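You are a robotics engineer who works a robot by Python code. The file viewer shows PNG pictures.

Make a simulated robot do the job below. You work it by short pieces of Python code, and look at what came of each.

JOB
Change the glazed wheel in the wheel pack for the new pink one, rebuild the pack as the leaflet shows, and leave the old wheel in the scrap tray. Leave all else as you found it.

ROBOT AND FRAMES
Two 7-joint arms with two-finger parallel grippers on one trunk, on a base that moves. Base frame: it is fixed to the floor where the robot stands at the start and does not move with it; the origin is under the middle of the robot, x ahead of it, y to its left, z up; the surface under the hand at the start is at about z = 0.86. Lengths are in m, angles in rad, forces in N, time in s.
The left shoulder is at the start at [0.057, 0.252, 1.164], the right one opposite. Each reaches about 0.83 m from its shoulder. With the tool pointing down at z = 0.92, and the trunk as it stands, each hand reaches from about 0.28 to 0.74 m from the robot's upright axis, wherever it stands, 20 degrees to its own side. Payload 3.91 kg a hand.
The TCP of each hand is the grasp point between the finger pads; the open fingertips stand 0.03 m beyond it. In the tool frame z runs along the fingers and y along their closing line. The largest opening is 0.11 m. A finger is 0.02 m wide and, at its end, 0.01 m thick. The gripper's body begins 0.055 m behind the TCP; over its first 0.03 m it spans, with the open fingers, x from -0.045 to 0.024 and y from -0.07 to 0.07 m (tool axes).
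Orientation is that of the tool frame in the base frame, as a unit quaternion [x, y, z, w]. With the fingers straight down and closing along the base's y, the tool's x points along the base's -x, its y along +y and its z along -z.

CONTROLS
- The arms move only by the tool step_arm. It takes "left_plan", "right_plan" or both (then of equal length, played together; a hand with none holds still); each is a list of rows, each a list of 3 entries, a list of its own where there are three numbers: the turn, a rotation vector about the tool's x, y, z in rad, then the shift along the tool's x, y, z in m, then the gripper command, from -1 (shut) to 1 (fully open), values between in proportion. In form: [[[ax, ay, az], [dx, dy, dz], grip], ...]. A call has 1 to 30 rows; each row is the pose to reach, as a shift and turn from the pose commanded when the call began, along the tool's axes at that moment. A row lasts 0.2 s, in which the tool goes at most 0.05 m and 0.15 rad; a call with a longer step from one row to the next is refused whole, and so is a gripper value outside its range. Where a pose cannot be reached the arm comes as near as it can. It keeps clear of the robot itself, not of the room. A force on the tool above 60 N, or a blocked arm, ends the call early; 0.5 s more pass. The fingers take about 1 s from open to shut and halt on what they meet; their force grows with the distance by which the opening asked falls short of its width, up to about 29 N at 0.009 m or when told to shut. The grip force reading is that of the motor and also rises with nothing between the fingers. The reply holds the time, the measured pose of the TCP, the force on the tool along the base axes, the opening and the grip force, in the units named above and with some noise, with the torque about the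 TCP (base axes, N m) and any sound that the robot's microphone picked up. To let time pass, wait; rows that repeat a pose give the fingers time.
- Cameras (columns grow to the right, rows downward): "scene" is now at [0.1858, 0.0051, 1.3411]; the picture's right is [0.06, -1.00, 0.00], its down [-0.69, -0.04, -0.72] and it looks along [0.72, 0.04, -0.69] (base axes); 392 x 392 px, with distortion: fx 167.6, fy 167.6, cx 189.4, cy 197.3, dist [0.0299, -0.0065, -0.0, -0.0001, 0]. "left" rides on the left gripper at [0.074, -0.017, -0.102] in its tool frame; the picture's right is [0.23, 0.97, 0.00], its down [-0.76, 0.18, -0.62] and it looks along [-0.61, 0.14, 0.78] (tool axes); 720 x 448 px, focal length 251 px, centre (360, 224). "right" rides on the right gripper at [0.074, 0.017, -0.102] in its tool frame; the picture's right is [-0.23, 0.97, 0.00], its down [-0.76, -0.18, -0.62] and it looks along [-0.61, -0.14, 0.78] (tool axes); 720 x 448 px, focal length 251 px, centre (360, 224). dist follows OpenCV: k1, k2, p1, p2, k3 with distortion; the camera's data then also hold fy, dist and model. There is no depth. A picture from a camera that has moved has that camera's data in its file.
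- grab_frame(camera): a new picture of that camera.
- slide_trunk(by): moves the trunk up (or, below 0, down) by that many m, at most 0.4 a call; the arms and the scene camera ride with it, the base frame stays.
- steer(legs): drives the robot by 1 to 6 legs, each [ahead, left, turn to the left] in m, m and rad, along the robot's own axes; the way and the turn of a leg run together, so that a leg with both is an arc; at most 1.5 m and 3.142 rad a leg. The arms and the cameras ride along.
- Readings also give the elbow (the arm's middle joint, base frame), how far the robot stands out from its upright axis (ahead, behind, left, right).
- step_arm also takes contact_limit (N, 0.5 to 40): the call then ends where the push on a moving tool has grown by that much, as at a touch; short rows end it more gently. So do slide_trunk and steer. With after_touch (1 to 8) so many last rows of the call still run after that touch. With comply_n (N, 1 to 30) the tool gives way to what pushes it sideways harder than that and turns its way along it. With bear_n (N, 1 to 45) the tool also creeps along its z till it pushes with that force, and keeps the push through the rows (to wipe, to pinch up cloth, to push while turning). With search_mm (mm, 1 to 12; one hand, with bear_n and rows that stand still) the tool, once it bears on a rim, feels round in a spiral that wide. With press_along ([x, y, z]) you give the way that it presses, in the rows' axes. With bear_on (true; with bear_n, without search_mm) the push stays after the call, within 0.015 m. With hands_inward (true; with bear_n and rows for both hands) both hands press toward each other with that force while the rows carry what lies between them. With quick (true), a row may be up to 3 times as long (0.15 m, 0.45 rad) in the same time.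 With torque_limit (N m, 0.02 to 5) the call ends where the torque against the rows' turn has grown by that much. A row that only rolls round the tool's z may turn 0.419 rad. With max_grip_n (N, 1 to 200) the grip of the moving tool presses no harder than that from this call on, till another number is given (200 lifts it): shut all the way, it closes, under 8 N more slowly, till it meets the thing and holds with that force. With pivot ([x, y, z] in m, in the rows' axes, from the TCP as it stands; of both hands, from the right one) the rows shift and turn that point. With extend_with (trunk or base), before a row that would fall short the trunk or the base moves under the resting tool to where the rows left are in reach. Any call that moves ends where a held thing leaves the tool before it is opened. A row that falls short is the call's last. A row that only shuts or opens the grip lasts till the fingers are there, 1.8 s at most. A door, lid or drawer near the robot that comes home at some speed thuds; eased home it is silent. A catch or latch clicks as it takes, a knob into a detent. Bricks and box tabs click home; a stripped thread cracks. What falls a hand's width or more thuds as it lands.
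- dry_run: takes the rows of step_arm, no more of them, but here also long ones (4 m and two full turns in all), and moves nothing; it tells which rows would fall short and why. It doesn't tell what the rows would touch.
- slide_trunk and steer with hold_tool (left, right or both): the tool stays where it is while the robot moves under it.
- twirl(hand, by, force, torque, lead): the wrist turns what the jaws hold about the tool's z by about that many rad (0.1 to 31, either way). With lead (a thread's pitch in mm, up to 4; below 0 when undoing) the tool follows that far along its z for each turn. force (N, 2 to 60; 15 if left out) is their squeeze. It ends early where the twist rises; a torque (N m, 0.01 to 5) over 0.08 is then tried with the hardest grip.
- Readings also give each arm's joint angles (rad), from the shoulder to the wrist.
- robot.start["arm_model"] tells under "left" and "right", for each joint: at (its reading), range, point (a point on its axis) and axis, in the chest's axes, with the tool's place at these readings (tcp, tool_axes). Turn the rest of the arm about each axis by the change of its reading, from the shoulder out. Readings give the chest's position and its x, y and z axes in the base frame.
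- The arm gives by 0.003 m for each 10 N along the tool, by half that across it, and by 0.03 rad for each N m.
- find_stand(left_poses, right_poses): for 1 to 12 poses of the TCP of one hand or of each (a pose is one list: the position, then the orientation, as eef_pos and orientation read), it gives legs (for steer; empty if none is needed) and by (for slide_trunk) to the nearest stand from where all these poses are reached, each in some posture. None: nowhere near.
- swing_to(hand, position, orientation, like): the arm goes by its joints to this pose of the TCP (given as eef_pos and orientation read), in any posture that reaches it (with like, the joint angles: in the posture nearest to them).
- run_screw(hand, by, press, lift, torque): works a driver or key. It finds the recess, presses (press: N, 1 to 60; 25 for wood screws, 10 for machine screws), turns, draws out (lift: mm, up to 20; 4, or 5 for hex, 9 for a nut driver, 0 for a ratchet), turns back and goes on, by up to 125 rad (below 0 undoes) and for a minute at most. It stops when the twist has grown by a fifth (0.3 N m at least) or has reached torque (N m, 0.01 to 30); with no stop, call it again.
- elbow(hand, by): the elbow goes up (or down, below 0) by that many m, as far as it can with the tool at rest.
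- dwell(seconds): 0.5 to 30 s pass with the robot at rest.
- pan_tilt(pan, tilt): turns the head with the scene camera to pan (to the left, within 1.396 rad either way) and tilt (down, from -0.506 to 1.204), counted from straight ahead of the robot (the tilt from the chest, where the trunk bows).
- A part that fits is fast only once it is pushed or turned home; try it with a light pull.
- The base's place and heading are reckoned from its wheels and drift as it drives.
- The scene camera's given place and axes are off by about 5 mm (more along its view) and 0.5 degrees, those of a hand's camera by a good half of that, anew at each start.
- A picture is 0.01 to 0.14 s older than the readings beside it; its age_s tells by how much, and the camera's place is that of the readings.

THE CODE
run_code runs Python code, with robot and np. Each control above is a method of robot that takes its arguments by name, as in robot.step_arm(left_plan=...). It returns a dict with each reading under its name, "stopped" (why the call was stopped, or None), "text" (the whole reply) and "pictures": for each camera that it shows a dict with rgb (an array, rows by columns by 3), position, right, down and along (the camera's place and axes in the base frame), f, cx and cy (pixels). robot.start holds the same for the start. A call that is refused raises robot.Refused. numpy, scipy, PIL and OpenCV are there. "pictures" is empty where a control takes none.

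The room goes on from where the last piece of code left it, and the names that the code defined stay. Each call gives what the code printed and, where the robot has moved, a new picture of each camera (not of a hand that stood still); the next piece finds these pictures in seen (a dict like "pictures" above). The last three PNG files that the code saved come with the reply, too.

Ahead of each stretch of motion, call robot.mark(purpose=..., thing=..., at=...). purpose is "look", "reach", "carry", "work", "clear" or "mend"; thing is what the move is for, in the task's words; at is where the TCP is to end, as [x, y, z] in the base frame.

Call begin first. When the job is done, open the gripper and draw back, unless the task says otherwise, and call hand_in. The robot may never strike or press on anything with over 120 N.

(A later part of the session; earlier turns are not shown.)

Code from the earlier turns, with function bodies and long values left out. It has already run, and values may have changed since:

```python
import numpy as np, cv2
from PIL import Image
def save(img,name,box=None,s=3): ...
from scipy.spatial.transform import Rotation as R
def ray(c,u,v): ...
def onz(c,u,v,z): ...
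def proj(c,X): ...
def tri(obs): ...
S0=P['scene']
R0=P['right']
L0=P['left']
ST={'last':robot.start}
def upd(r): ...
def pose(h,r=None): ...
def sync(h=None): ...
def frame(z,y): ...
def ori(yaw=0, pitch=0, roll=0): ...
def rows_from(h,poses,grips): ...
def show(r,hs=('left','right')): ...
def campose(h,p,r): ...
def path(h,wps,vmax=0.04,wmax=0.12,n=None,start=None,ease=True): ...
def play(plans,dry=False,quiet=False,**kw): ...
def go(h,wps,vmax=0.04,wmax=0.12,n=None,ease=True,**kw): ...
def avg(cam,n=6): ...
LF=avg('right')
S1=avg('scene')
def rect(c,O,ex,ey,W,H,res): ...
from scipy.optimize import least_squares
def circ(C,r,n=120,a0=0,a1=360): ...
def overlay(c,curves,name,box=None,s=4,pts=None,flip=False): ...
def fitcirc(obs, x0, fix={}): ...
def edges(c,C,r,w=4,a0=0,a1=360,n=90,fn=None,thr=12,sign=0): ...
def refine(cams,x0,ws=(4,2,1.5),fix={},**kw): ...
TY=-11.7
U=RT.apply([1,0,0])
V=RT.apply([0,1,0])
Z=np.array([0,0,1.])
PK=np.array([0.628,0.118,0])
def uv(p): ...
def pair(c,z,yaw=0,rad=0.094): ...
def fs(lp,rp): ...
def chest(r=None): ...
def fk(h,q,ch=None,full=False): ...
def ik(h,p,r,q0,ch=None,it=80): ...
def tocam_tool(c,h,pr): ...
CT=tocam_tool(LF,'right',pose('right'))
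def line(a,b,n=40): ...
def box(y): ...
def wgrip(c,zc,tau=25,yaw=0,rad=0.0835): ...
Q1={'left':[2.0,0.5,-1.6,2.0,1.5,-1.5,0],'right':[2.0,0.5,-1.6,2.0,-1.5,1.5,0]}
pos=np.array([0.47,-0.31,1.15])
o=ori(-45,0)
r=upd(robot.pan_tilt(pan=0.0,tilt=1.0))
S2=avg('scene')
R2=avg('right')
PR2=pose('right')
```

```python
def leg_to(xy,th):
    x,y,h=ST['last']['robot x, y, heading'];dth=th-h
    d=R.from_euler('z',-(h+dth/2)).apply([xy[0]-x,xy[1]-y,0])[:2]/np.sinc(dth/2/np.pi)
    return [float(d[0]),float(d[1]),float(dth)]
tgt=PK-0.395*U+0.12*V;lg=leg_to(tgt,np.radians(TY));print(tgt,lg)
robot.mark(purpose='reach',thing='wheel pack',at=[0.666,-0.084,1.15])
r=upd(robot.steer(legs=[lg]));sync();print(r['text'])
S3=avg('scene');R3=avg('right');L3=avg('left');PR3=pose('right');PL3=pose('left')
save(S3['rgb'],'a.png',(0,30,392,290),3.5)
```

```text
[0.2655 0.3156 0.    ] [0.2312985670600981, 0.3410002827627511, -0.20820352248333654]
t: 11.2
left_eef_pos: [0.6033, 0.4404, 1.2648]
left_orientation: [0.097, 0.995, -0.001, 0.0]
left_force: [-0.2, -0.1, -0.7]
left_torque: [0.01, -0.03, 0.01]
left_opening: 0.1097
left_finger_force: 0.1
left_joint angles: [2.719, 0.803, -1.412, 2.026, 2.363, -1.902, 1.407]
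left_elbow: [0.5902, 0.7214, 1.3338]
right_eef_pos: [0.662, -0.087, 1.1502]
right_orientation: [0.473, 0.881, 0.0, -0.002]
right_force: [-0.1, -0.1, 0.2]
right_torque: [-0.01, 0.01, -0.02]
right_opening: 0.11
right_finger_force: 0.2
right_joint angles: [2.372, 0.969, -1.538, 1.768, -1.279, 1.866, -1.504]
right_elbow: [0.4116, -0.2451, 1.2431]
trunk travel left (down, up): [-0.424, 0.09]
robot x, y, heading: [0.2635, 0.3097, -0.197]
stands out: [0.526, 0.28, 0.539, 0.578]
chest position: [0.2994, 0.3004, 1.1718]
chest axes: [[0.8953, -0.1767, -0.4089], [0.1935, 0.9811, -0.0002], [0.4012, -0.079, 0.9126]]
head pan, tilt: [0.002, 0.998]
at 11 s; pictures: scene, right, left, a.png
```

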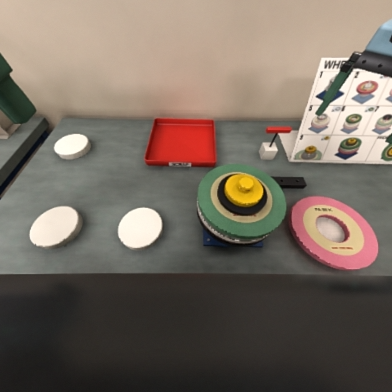

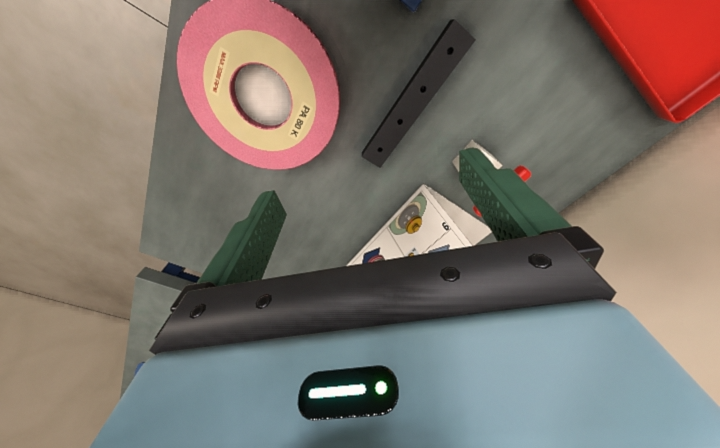

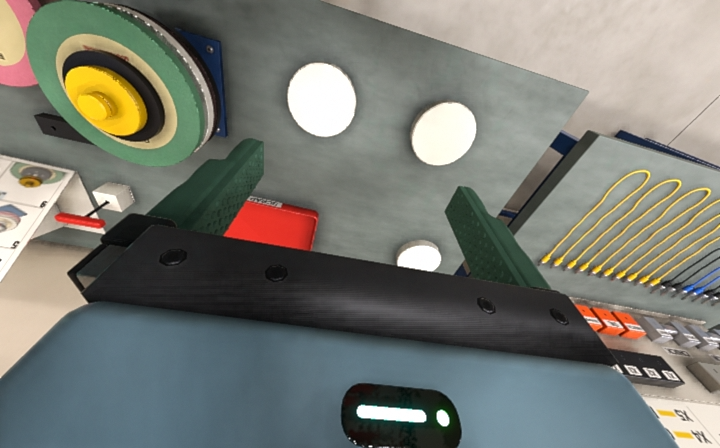

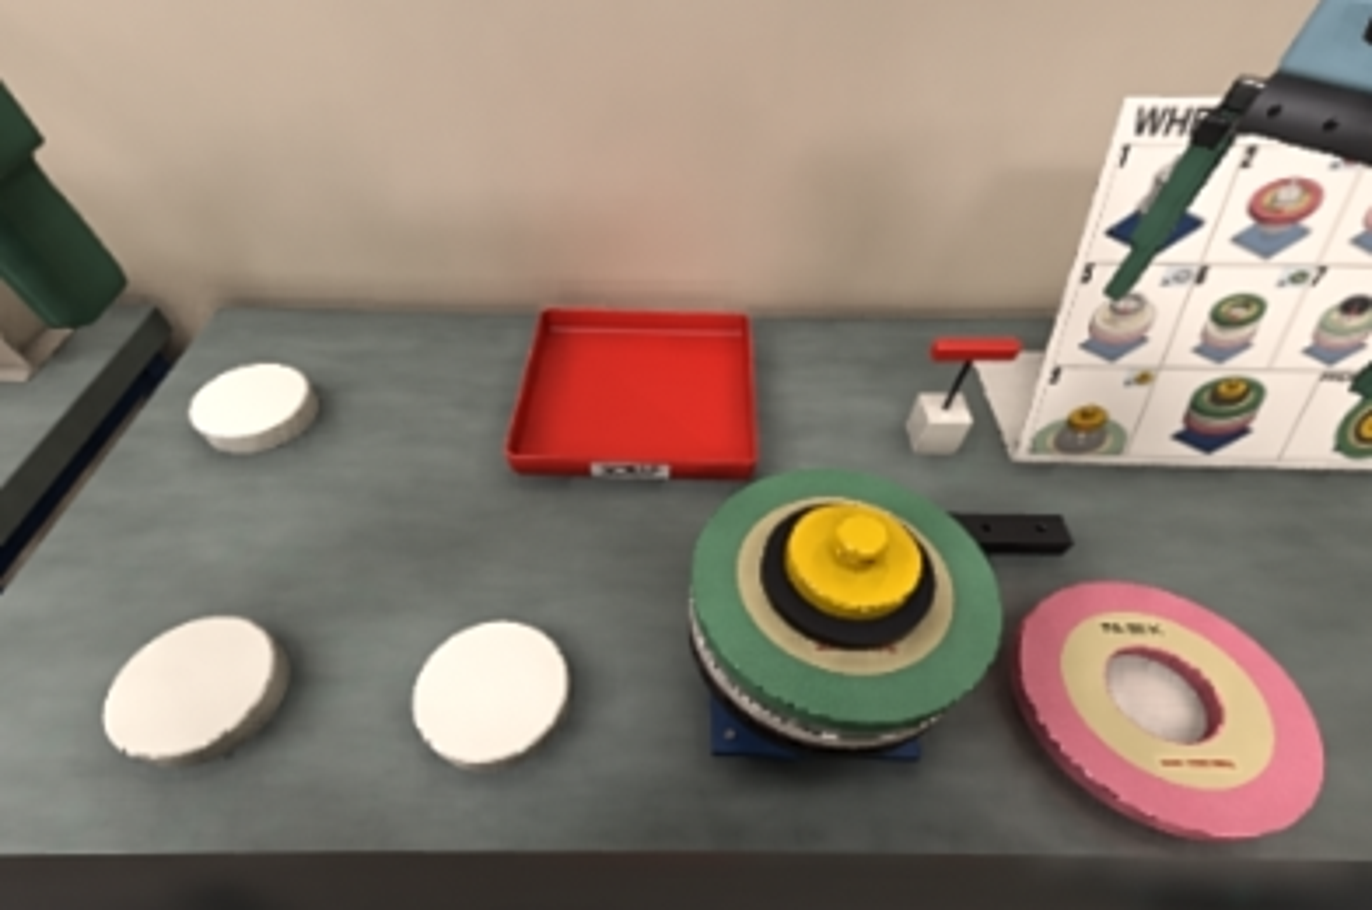

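```python
def crop(c,box,s,name=None,grid=10,flip=False):
    im=np.array(Image.fromarray(c['rgb']).crop(box).resize((int((box[2]-box[0])*s),int((box[3]-box[1])*s)),Image.BICUBIC))
    if grid:
        for u in range(int(np.ceil(box[0]/grid))*grid,box[2],grid):
            x=int((u+0.5-box[0])*s);cv2.line(im,(x,0),(x,8),(0,255,255),1);cv2.putText(im,str(u),(x-12,20),0,0.4,(0,255,255),1)
        for v in range(int(np.ceil(box[1]/grid))*grid,box[3],grid):
            y=int((v+0.5-box[1])*s);cv2.line(im,(0,y),(8,y),(0,255,255),1);cv2.putText(im,str(v),(10,y+4),0,0.4,(0,255,255),1)
    if name: Image.fromarray(im).save(name)
    return im
def mont(ims,name,cols=2):
    H=max(i.shape[0] for i in ims);W=max(i.shape[1] for i in ims);rows=int(np.ceil(len(ims)/cols))
    M=np.zeros((H*rows,W*cols,3),np.uint8)
    for k,i in enumerate(ims): M[(k//cols)*H:(k//cols)*H+i.shape[0],(k%cols)*W:(k%cols)*W+i.shape[1]]=i
    Image.fromarray(M).save(name)
mont([crop(L3,(235,130,285,180),12),crop(L3,(435,175,485,225),12),crop(R2,(250,180,300,230),12),crop(R2,(445,140,495,190),12)],'a.png')
crop(L3,(10,0,240,180),6,'b.png')
crop(R3,(160,0,490,180),4.5,'c.png')
```

```text
at 11 s; pictures: a.png, b.png, c.png
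```

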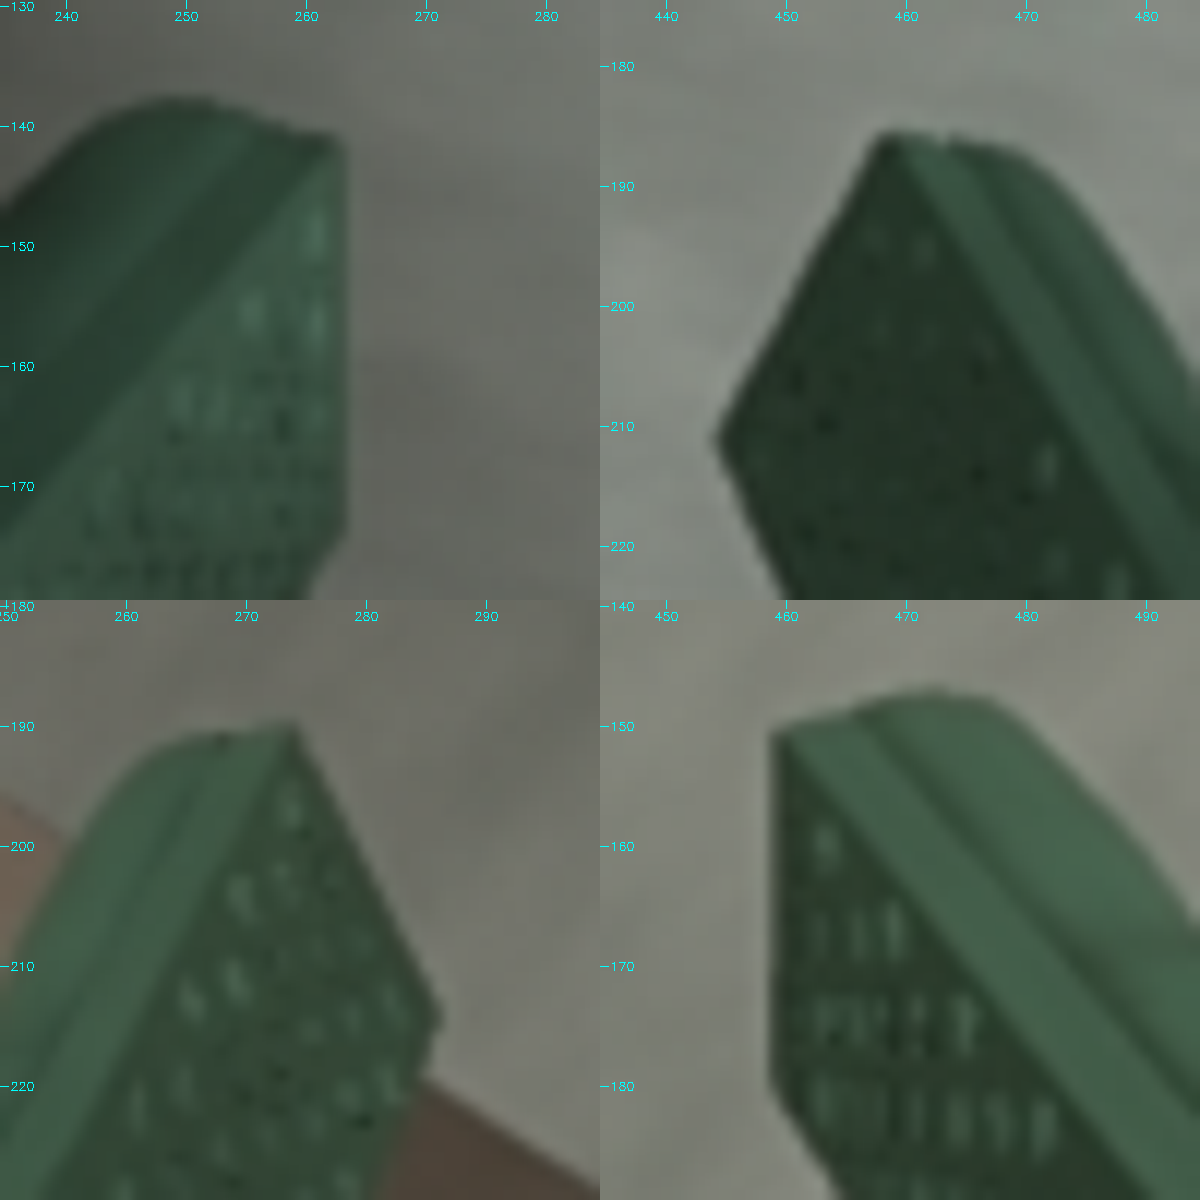

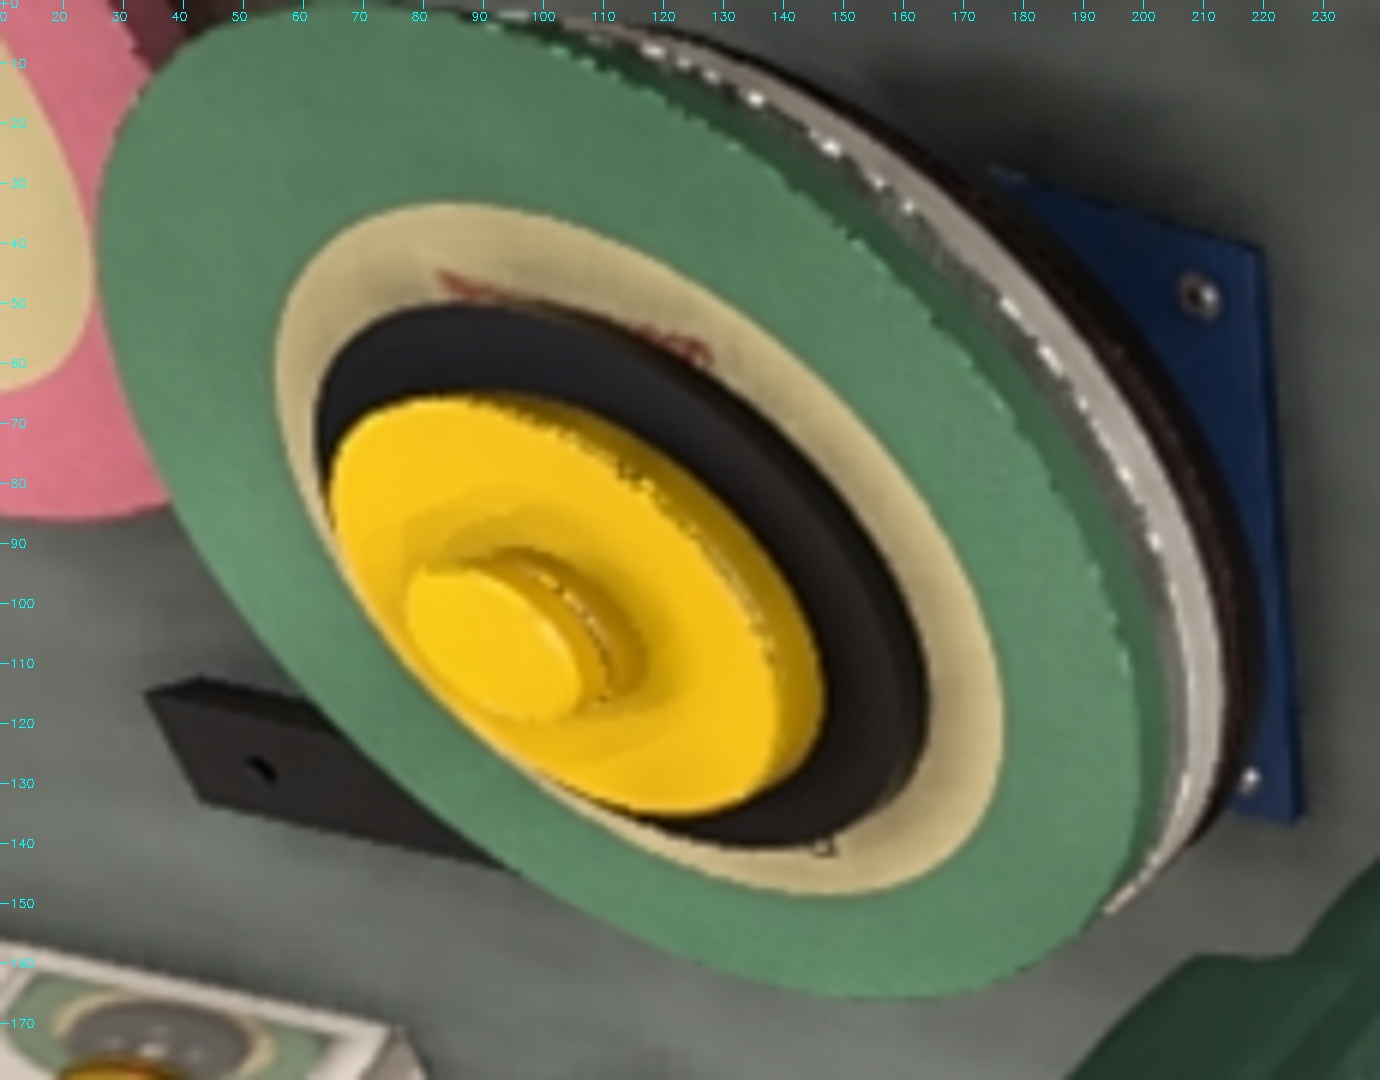

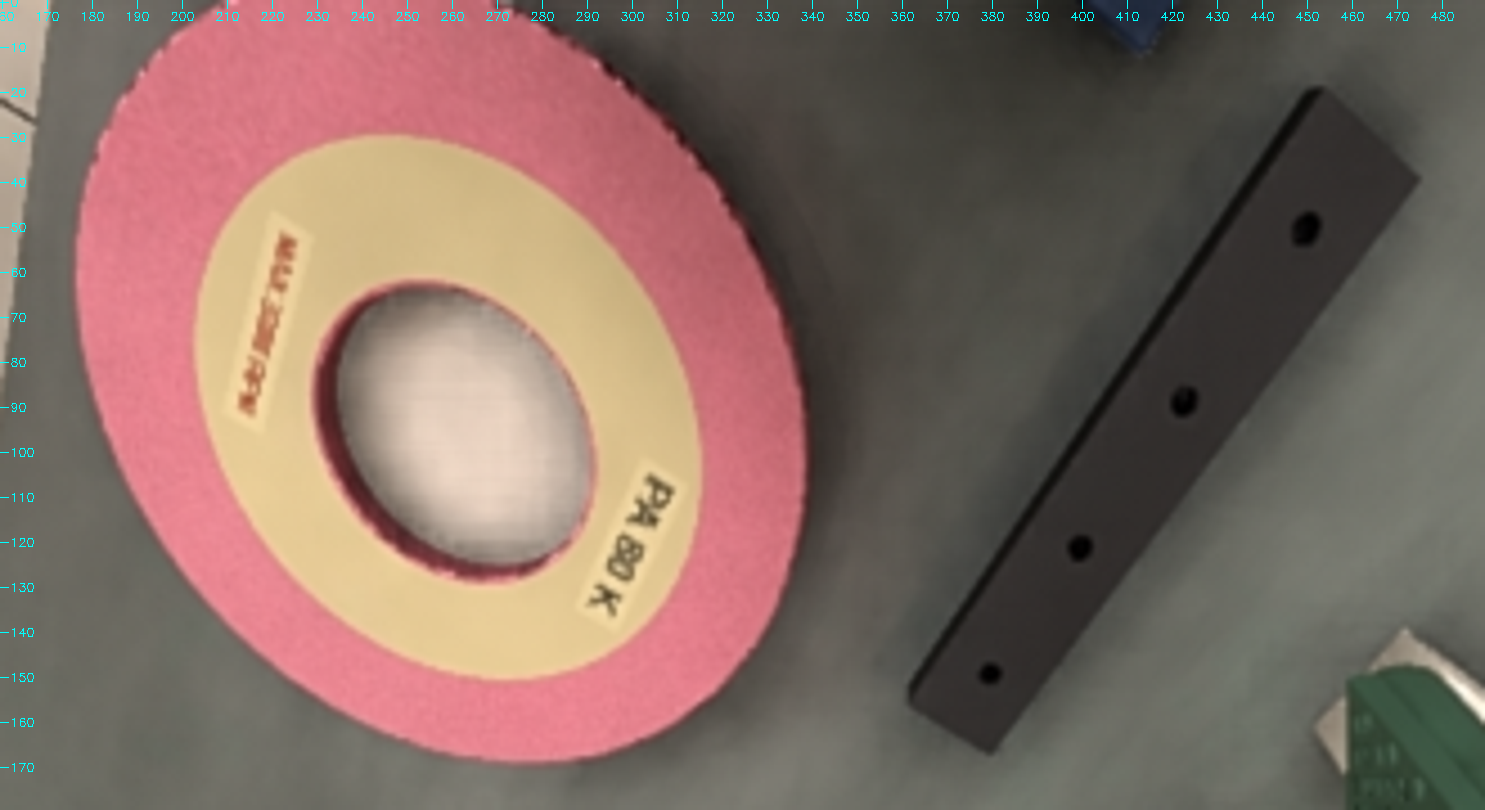

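```python
CAL={'left':np.zeros(6),'right':np.zeros(6),'scene':np.zeros(6)}
STAND={0:np.zeros(3)}
def cc(c,cam,stand=None,cal=None,st=None):
    k=(cal or CAL)[cam];B=np.stack([c['right'],c['down'],c['along']],1).astype(float)
    u_,s_,vt=np.linalg.svd(B);B=u_@vt
    p=np.array(c['position'])+B@k[:3];B=B@cv2.Rodrigues(np.array(k[3:],float))[0]
    if stand is not None:
        s=(st or STAND)[stand];Rz=cv2.Rodrigues(np.array([0,0,s[2]]))[0];p=PK+Rz@(p-PK)+[s[0],s[1],0];B=Rz@B
    d=dict(c);d.update(position=p,right=B[:,0],down=B[:,1],along=B[:,2]);return d
def nomcam(h):
    s=1 if h=='right' else -1
    return tocam_tool(robot.start['pictures'][h],h,pose(h,robot.start))
NC={}
for h,lst in dict(right=[(R0,pose('right',robot.start)),(R2,PR2),(R3,PR3)],left=[(L0,pose('left',robot.start)),(L3,PL3)]).items():
    ts=[tocam_tool(c,h,p) for c,p in lst]
    for t in ts: print(h,t['position'],t['along'],t['right'])
    NC[h]=dict(ts[0]);
    for k in('position','right','down','along'): NC[h][k]=np.mean([t[k] for t in ts],0)
PAD={'left':[([.01,-.05485,.03],(263.3,141.0)),([-.01,-.05485,.03],(263.3,174)),([.01,.05485,.03],(457.8,185.3)),([-.01,.05485,.03],(443.9,211.2))],
     'right':[([.01,-.055,.03],(274,189.6)),([-.01,-.055,.03],(286.5,214)),([.01,.055,.03],(458.8,150.2)),([-.01,.055,.03],(458.6,180))]}
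for h in PAD:
    X=np.array([a for a,b in PAD[h]]);u=np.array([b for a,b in PAD[h]])
    f=lambda k:np.r_[(proj(cc(NC[h],h,cal={h:k}),X)-u).ravel()/0.4,k[:3]/0.003,k[3:]/0.005]
    s=least_squares(f,np.zeros(6),x_scale=0.003);CAL[h]=s.x;print(h,s.x,(s.fun[:8]*0.4).round(1),cc(NC[h],h)['position'])
```

```text
right [ 0.0736  0.0172 -0.1011] [-0.6056 -0.1448  0.7825] [-0.2292  0.9734  0.0025]
right [ 0.0731  0.0165 -0.1038] [-0.6073 -0.1419  0.7817] [-0.2272  0.9738  0.0003]
right [ 0.0741  0.0153 -0.102 ] [-0.6076 -0.1405  0.7818] [-0.2259  0.9742 -0.0005]
left [ 0.0724 -0.0171 -0.1023] [-0.6068  0.1419  0.782 ] [0.2281 0.9737 0.0004]
left [ 0.0731 -0.0194 -0.103 ] [-0.6072  0.1425  0.7817] [ 0.2271  0.9739 -0.0012]
left [ 0.0002  0.001   0.0068 -0.0022 -0.0001 -0.0067] [ 0.1 -0.3  0.2  0.7  0.4 -0.8 -0.7  0.5] [ 0.0679 -0.0169 -0.0979]
right [-0.0022 -0.0003 -0.0016 -0.0025  0.0002  0.0009] [-0.2 -0.6  0.5  0.6 -0.  -0.8 -0.2  0.9] [ 0.0753  0.0145 -0.1034]
at 11 s; pictures: none, as the robot has not moved
```

```python
for i in range(4):
    f=robot.grab_frame(camera='right');c=f['pictures']['right'];print(c['position'],c['along'],c['right'],f.get('right_eef_pos'),f.get('right_orientation'))
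print(f['text'])
print(fk('right',ST['last']['right_joint angles'])[0],fk('left',ST['last']['left_joint angles'])[0],pose('left')[0])
```

```text
[ 0.6342 -0.017   1.2524] [ 0.2158 -0.5826 -0.7837] [ 0.9368  0.3499 -0.0021] None None
[ 0.6342 -0.017   1.2524] [ 0.2158 -0.5826 -0.7837] [ 0.9368  0.3499 -0.0021] None None
[ 0.6342 -0.017   1.2524] [ 0.2158 -0.5826 -0.7837] [ 0.9368  0.3499 -0.0021] None None
[ 0.6342 -0.017   1.2524] [ 0.2158 -0.5826 -0.7837] [ 0.9368  0.3499 -0.0021] None None
taken
[ 0.6613 -0.0871  1.1504] [0.603  0.4387 1.2656] [0.6033 0.4404 1.2648]
at 11 s; pictures: none, as the robot has not moved
```

```python
for h,s in(('right',1),('left',-1)):
    al=np.array([-0.6069,-s*0.142,0.782]);al/=np.linalg.norm(al);ri=np.array([-s*0.2274,0.9738,0]);ri-=al*(ri@al);ri/=np.linalg.norm(ri)
    NC[h]=dict(position=np.array([0.074,s*0.017,-0.102]),right=ri,down=np.cross(al,ri),along=al,f=251.1,cx=359.5,cy=223.5)
def hcam(h,rgb,pr):
    p,r=pr;n=NC[h];return dict(rgb=rgb,position=p+r.apply(n['position']),right=r.apply(n['right']),down=r.apply(n['down']),along=r.apply(n['along']),f=251.1,cx=359.5,cy=223.5)
VIEWS={}
VIEWS['R0']=(hcam('right',R0['rgb'],pose('right',robot.start)),'right',0)
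VIEWS['L0']=(hcam('left',L0['rgb'],pose('left',robot.start)),'left',0)
VIEWS['R2']=(hcam('right',R2['rgb'],PR2),'right',0)
VIEWS['S1']=(S1,'scene',0);VIEWS['S2']=(S2,'scene',0)
VIEWS['R3']=(hcam('right',R3['rgb'],PR3),'right',None)
VIEWS['L3']=(hcam('left',L3['rgb'],PL3),'left',None)
VIEWS['S3']=(S3,'scene',None)
def VW(n): 
    c,cam,st=VIEWS[n];return cc(c,cam,st)
OBJ={'pink':np.array([0.545,-0.1245,0.895]),'green':np.array([0.627,0.118,0.992]),'p1':np.array([0.648,0.375,0.88]),'p2':np.array([0.698,0.612,0.88])}
RAD={'lab':0.0695,'out':0.1,'puck':0.06}
COBS=[];POBS=[]
def ylw(im): return im[...,1]-im[...,2]*1.0
def redness(im): return im[...,0]
def addc(view,obj,rad,w=4,a0=0,a1=360,n=70,**kw):
    p=edges(VW(view),OBJ[obj],RAD[rad],w,a0,a1,n,**kw)
    if len(p): COBS.append((view,obj,rad,p))
def cres(c,C,r,pts):
    x=(pts[:,0]-c['cx'])/c['f'];y=(pts[:,1]-c['cy'])/c['f']
    if 'dist' in c:
        K=np.array([[c['f'],0,c['cx']],[0,c['f'],c['cy']],[0,0,1]]);x,y=cv2.undistortPoints(pts[:,None,:].astype(float),K,np.array(c['dist'],float))[:,0].T
    d=x[:,None]*c['right']+y[:,None]*c['down']+c['along'];X=c['position']+d*((C[2]-c['position'][2])/d[:,2])[:,None]
    a=np.arctan2(X[:,1]-C[1],X[:,0]-C[0]);f=lambda a:proj(c,C+r*np.stack([np.cos(a),np.sin(a),0*a],1))
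    q=f(a);t=f(a+0.01)-q;t/=np.linalg.norm(t,axis=1)[:,None];e=pts-q
    return e[:,0]*t[:,1]-e[:,1]*t[:,0]
VOFF={}
def bundle(verbose=True,fixrad={'out':0.1}):
    objs=sorted({o for v,o,r,p in COBS}|{o for v,o,p in POBS});rads=sorted({r for v,o,r,p in COBS}-set(fixrad));cams=list(CAL);sts=list(STAND)
    vs=sorted({v for v,*_ in COBS}|{v for v,*_ in POBS})
    x0=np.concatenate([CAL[c] for c in cams]+[STAND[s] for s in sts]+[OBJ[o] for o in objs]+[[RAD[r] for r in rads]]+[VOFF.get(v,np.zeros(6)) for v in vs])
    def un(x):
        i=0;cal={};st={};ob={};ra=dict(fixrad);vo={}
        for c in cams: cal[c]=x[i:i+6];i+=6
        for s in sts: st[s]=x[i:i+3];i+=3
        for o in objs: ob[o]=x[i:i+3];i+=3
        for r in rads: ra[r]=x[i];i+=1
        for v in vs: vo[v]=x[i:i+6];i+=6
        return cal,st,ob,ra,vo
    def res(x,rep=False):
        cal,st,ob,ra,vo=un(x);out=[];cs={v:cc(VIEWS[v][0],VIEWS[v][1],VIEWS[v][2],{VIEWS[v][1]:cal[VIEWS[v][1]]+vo[v]},st) for v in vs}
        for v,o,r,p in COBS:
            e=cres(cs[v],ob[o],ra[r],p)
            if rep: print(v,o,r,len(p),np.median(np.abs(e)).round(2),end=' | ')
            out.append(np.sign(e)*np.sqrt(np.log1p((e/0.4)**2))*0.5)
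        for v,o,p in POBS:
            e=proj(cs[v],ob[o])[0]-p
            if rep: print(v,o,e.round(1),end=' | ')
            out.append(e/0.5)
        for h in PAD:
            e=(proj(cc(NC[h],h,cal=cal),np.array([a for a,b in PAD[h]]))-np.array([b for a,b in PAD[h]])).ravel();out.append(e/0.6)
            if rep: print('\npad',h,e.round(1))
        for c in cams: out.append(cal[c]/(np.array([.003,.003,.005,.006,.006,.006])*(1.7 if c=='scene' else 1)))
        for s in sts: out.append(st[s]/[.01,.01,.02])
        for v in vs: out.append(vo[v]/(np.array([.0008]*3+[.002]*3) if VIEWS[v][1]=='scene' else np.array([.0003]*3+[.0012]*3)))
        return np.concatenate(out)
    s=least_squares(res,x0,x_scale=0.002,max_nfev=25)
    cal,st,ob,ra,vo=un(s.x);CAL.update(cal);STAND.update(st);OBJ.update(ob);RAD.update(ra);VOFF.update(vo)
    if verbose:
        res(s.x,True);print(CAL,STAND);print(ob,ra)
def collect(w):
    COBS.clear()
    for v in['R0','S1','S2','R3','S3']: addc(v,'pink','lab',w,fn=lambda im:im[...,1],sign=-1)
    addc('L0','pink','lab',w,150,330,fn=lambda im:im[...,1],sign=-1)
    addc('R2','pink','lab',w,-170,10,fn=lambda im:im[...,1],sign=-1)
    for v,a0,a1 in[('R0',-80,80),('S2',-100,60),('R3',-200,20),('S3',-150,0),('R2',-140,0)]: addc(v,'pink','out',w,a0,a1,n=40,fn=lambda im:im[...,0]-im[...,1],sign=-1)
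    for v,a0,a1 in[('L3',-10,290),('S3',20,320),('S2',60,310),('L0',120,250),('R0',110,190)]: addc(v,'green','lab',w,a0,a1,fn=lambda im:im[...,0],sign=-1)
    addc('L3','green','out',w,-90,30,fn=lambda im:im[...,1]-im[...,0],sign=-1)
    for v in['R0','L0','S2','L3','S3']: addc(v,'p1','puck',w,n=40,fn=lambda im:im[...,1],sign=-1)
    for v in['S2','L3','S3']: addc(v,'p2','puck',w,n=40,fn=lambda im:im[...,1],sign=-1)
for w in(6,3,2):
    collect(w);bundle(w==2)
```

```text
R0 pink lab 70 0.05 | S1 pink lab 70 0.06 | S2 pink lab 70 0.05 | R3 pink lab 70 0.06 | S3 pink lab 70 0.07 | L0 pink lab 70 0.06 | R2 pink lab 54 0.07 | R0 pink out 40 0.06 | S2 pink out 40 0.05 | R3 pink out 40 0.08 | S3 pink out 40 0.07 | R2 pink out 33 0.16 | L3 green lab 70 0.13 | S3 green lab 70 0.05 | S2 green lab 70 0.06 | L0 green lab 70 0.05 | R0 green lab 70 0.03 | L3 green out 70 0.14 | R0 p1 puck 40 0.19 | L0 p1 puck 40 0.2 | S2 p1 puck 40 0.09 | L3 p1 puck 40 0.1 | S3 p1 puck 40 0.11 | S2 p2 puck 40 0.19 | L3 p2 puck 40 0.1 | S3 p2 puck 40 0.11 | 
pad left [ 0.2 -0.3  0.2  0.7  0.3 -0.8 -0.8  0.5]

pad right [-0.2 -0.3  0.5  0.9 -0.2 -1.  -0.2  0.8]
{'left': array([-0.0013,  0.0024,  0.0069,  0.0011, -0.0017, -0.0067]), 'right': array([-0.0022,  0.0012, -0.0013,  0.0054, -0.0051,  0.0019]), 'scene': array([ 0.0029,  0.001 ,  0.006 ,  0.0043,  0.0006, -0.0016])} {0: array([-0.0048, -0.0039,  0.0009])}
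{'green': array([0.6254, 0.1126, 0.9926]), 'p1': array([0.6454, 0.3703, 0.8803]), 'p2': array([0.6956, 0.6008, 0.8796]), 'pink': array([ 0.5369, -0.1296,  0.8991])} {'out': 0.1, 'lab': np.float64(0.07024847887694317), 'puck': np.float64(0.060134958805595974)}
at 11 s; pictures: none, as the robot has not moved
```

```python
def VW(n):
    c,cam,st=VIEWS[n];return cc(c,cam,st,{cam:CAL[cam]+VOFF.get(n,np.zeros(6))})
AX=OBJ['green'][:2].copy()
def ring(z,r,n=90,c=None): return circ([*(AX if c is None else c[:2]),z],r,n)
cur=[ring(.9926,.055),ring(1.0046,.055),ring(1.0046,.04),ring(1.026,.04),ring(1.026,.015,40),ring(1.048,.015,40)]
overlay(VW('L3'),cur,'a.png',(50,30,190,160),9)
overlay(VW('S3'),cur,'b.png',(205,160,280,230),14)
overlay(VW('L3'),[ring(z,.1,200) for z in(.9926,.9726,.9626,.9426,.9326,.9126)],'c.png',(120,10,240,170),7)
for i,(a,b) in enumerate([((449.8,50.3),None),((422.7,88.7),(681.5,16.5)),((399.5,121.2),(630.3,54.3)),((379.6,149.1),(586.3,86.6))]):
    if b: print(tri([(VW('R3'),*a),(VW('R2'),*b)]))
print(tri([(VW('R3'),379.6,149.1),(VW('L3'),52.8,127.5),(VW('R0'),373.3,231)]))
```

```text
(array([ 0.7337, -0.0497,  0.8759]), [array([-0.1, -0.2]), array([-0.1,  0.3])])
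(array([ 0.723 , -0.0987,  0.8757]), [array([-0. , -0.1]), array([-0. ,  0.2])])
(array([ 0.7123, -0.1473,  0.8752]), [array([-0. , -0.1]), array([0. , 0.1])])
(array([ 0.7119, -0.1469,  0.8764]), [array([-0.1, -0.1]), array([ 0.2, -0. ]), array([-0.1,  0.2])])
at 11 s; pictures: a.png, b.png, c.png
```

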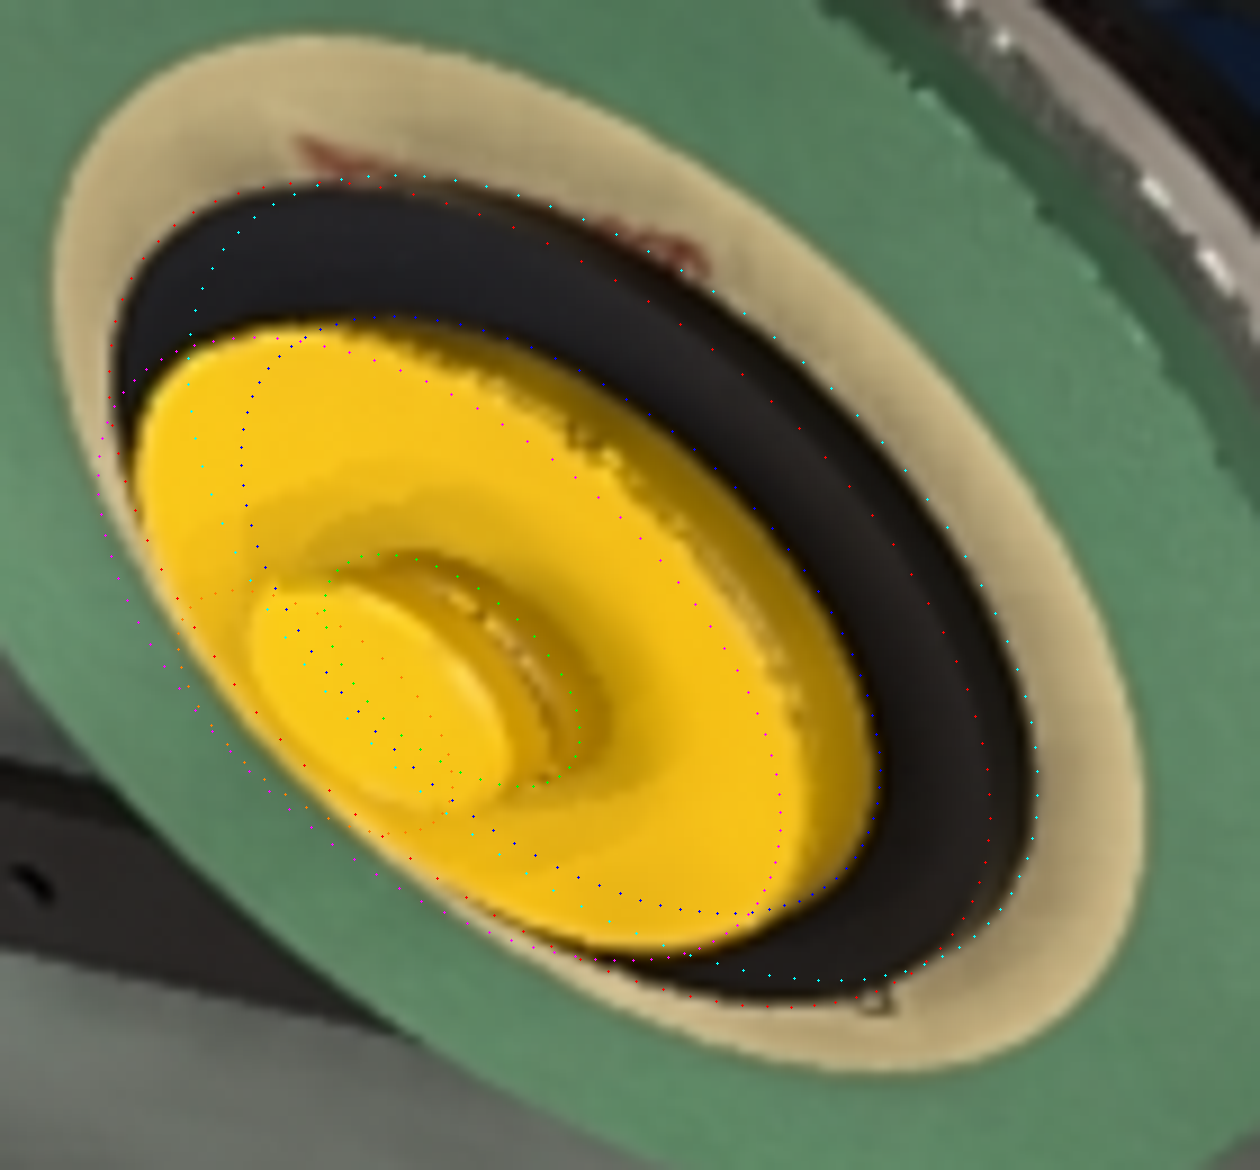

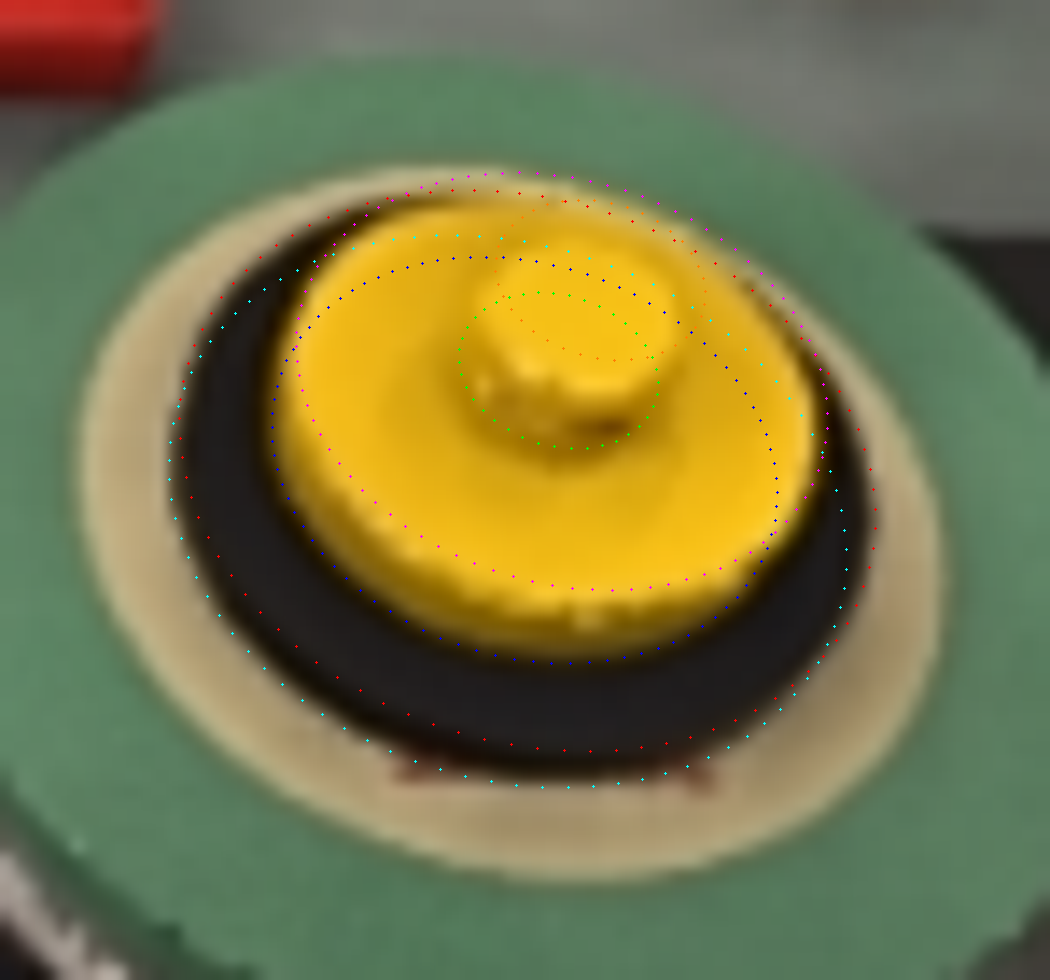

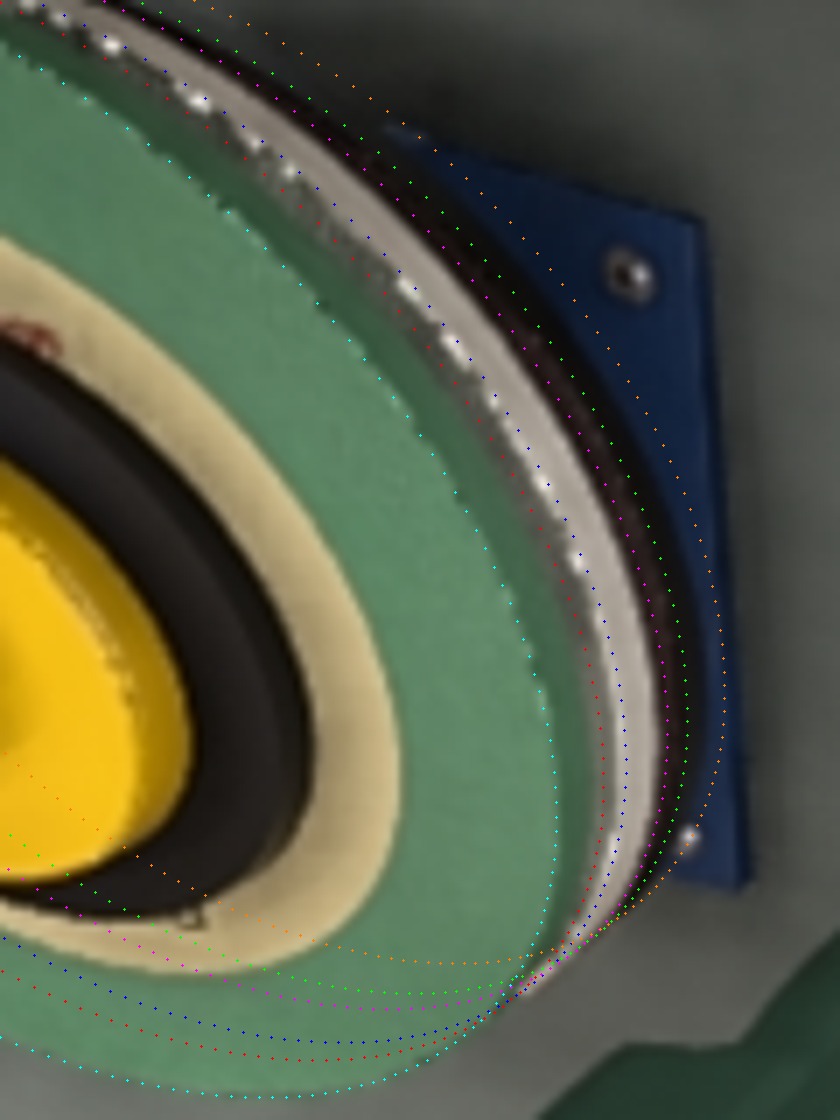

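```python
VIEWS['LF']=(hcam('right',LF['rgb'],(np.array([0.6393,-0.3703,1.0768]),R.from_quat([0.049,0.913,-0.022,0.405]))),'right',0)
mont([crop(L3,(45,175,145,235),7),crop(S3,(250,115,310,165),10),crop(R2,(630,90,720,190),6),crop(LF,(550,0,670,120),5)],'a.png')
```

```text
at 11 s; pictures: a.png
```

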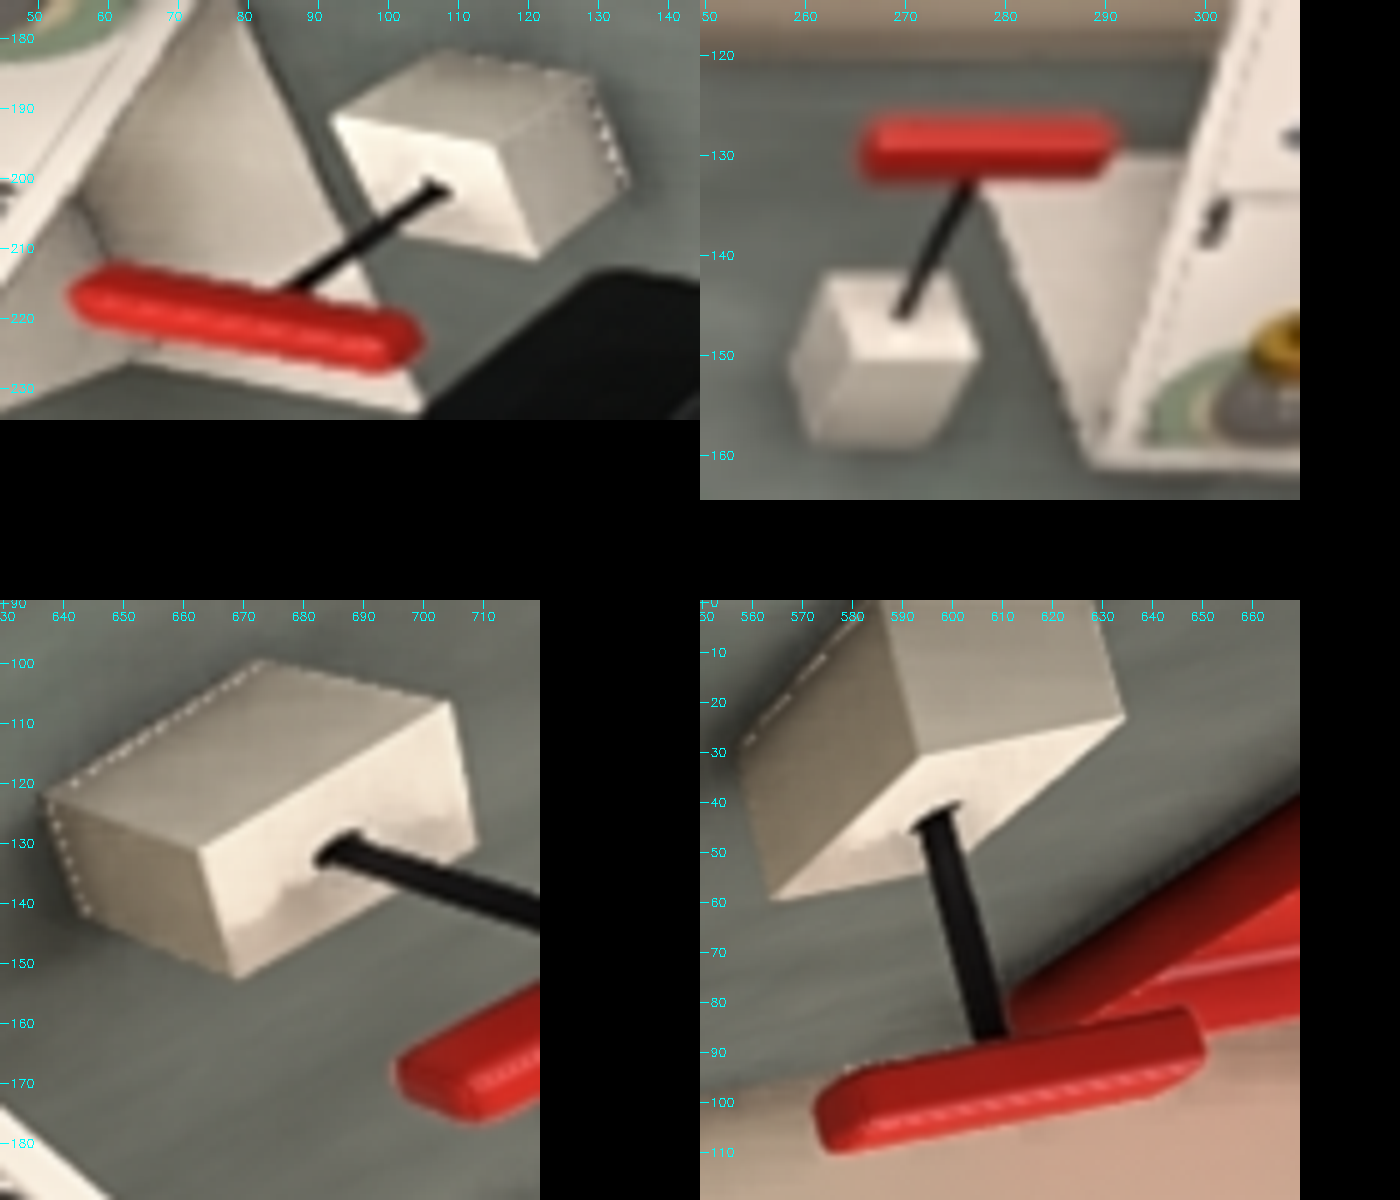

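```python
hole,e_=tri([(VW('L3'),107,201.6),(VW('S3'),269.6,145.8),(VW('R2'),685.7,131),(VW('LF'),596.6,43)]);print('hole',hole,e_)
for o in[[('L3',91.5,191),('S3',277.7,150.3),('R2',662.5,130.8),('LF',593.5,30.5)],[('L3',115.3,195),('S3',264.6,150.2),('R2',704.8,106.3),('LF',635,23)]]:
    print(tri([(VW(v),a,b) for v,a,b in o]))
hc,e_=tri([(VW('L3'),78.5,220),(VW('S3'),278.4,129.3),(VW('LF'),612.5,95)]);print('handle',hc,e_)
print(tri([(VW('L3'),57,216.5),(VW('S3'),290,129.3),(VW('LF'),577,102),(VW('R2'),704,169)]),tri([(VW('L3'),101.5,223.5),(VW('S3'),267,129.3),(VW('LF'),645,88.5)]))
print('leaflet',uv(onz(VW('S3'),288.5,161,.86)),uv(onz(VW('S3'),277,131,.86)),uv(hc))
TY=-11.9;RT=R.from_euler('z',TY,degrees=True);U=RT.apply([1,0,0]);V=RT.apply([0,1,0])
print(np.degrees(np.arctan2(*(OBJ['p2']-OBJ['pink'])[:2])),np.degrees(np.arctan2(0.7337-.7123,.1473-.0497)))
KO=ori(TY-90,0);CO=ori(TY-70,0)
kp=np.array([hc[0],hc[1],1.05]);cp=np.array([*AX,1.10])
play({'right':path('right',[(kp,KO),(kp-[0,0,.085],KO)]),'left':path('left',[(cp,CO),(cp-[0,0,.047],CO)])},dry=True)
```

```text
hole [ 0.8639 -0.1128  0.9018] [array([0.1, 0.2]), array([ 0.3, -0.2]), array([ 1.7, -0. ]), array([ 0.1, -2.2])]
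(array([ 0.8367, -0.1301,  0.9017]), [array([-0. , -0.1]), array([ 0.1, -0.3]), array([0.9, 0.5]), array([ 0.6, -2.3])])
(array([ 0.8468, -0.086 ,  0.9012]), [array([-0.1,  0.6]), array([ 0.3, -0.3]), array([ 1.4, -0.3]), array([ 0.7, -3.2])])
handle [ 0.8616 -0.1126  0.9709] [array([0.5, 0.1]), array([ 0.3, -0.2]), array([ 0.4, -0.5])]
(array([ 0.8544, -0.1498,  0.97  ]), [array([ 0.8, -0.3]), array([ 0.3, -0. ]), array([ 1.8, -1.6]), array([0.4, 2.1])]) (array([ 0.8705, -0.0759,  0.9696]), [array([-0.5,  0.3]), array([-0.1, -0.1]), array([ 0.4, -1. ])])
leaflet [ 0.242 -0.255] [ 0.422 -0.26 ] [ 0.276 -0.178]
12.263464192996539 12.367096212001242
left hand would fall short: row 1, 2, 3, 4, 5, 6, 7, 8, 9, 10, 11, 12, 13, 14, 15 (row 1: the arm would meet the robot's body; short by 0.017 m and 0.035 rad; another posture of the arm reaches the last pose; with extend_with the robot looks for a place from which the rows are in reach)
at 11 s; pictures: scene
```

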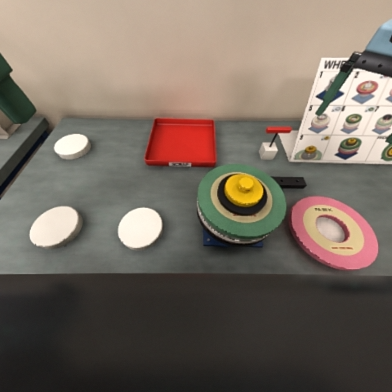

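```python
TY=-12.3;RT=R.from_euler('z',TY,degrees=True);U=RT.apply([1,0,0]);V=RT.apply([0,1,0]);PK=PK
def T(u,v,z): return np.array([*AX,0])+u*U+v*V+z*Z
def uv(p): return np.array([(np.array(p)[:2]-AX)@U[:2],(np.array(p)[:2]-AX)@V[:2]]).round(4)
KO=ori(TY-90,0);CO=ori(TY-70,0)
print(uv(pose('left')[0]),uv(pose('right')[0]))
def mk(): return {'right':path('right',[(kp,KO)]),'left':path('left',[(T(-0.02,0.27,1.16),ori(TY-25)),(cp,CO)])}
play(mk(),dry=True)
```

```text
[-0.0914  0.3156] [ 0.0783 -0.1872]
every row is in reach
at 11 s; pictures: scene
```

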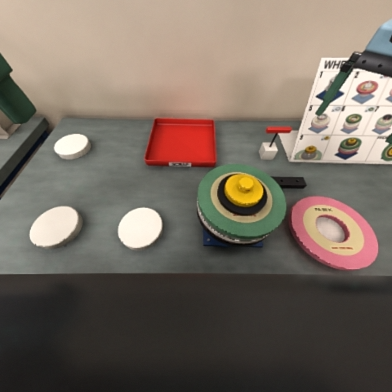

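```python
def gcmd(w): return w/0.055-1
def snap(name,cams=('left','right','scene'),n=5):
    for cam in cams:
        c=avg(cam,n)
        VIEWS[cam[0].upper()+name]=(c if cam=='scene' else hcam(cam,c['rgb'],pose(cam)),cam,None)
robot.mark(purpose='reach',thing='cap of the wheel pack',at=list(cp))
r=play({'right':path('right',[(kp,KO,gcmd(0.05))]),'left':path('left',[(T(-0.02,0.27,1.16),ori(TY-25)),(cp,CO,gcmd(0.055))])})
snap('4')
overlay(VW('L4'),[ring(.9926,.0702),ring(1.004,.0545),ring(1.020,.04),ring(1.038,.015,40)],'a.png',(200,0,520,260),4)
crop(VW('R4'),(200,40,520,280),4,'b.png',20)
```

```text
t 14.6 stopped None
right [0.8626, -0.1129, 1.0522] [0.778, 0.629, 0.001, 0.001] F [0.4, 0.5, -0.2] T [-0.01, -0.01, 0.01] open 0.0502 gf 0.0
left [0.6242, 0.1103, 1.0988] [0.659, 0.752, -0.001, -0.003] F [0.3, 0.5, 0.2] T [0.0, -0.04, -0.05] open 0.0555 gf 0.0
   left joints allow a turn about the tool's z of : [3.316, -2.793]
   right joints allow a turn about the tool's z of : [4.189, -1.745]
at 15 s; pictures: scene, right, left, a.png, b.png
```

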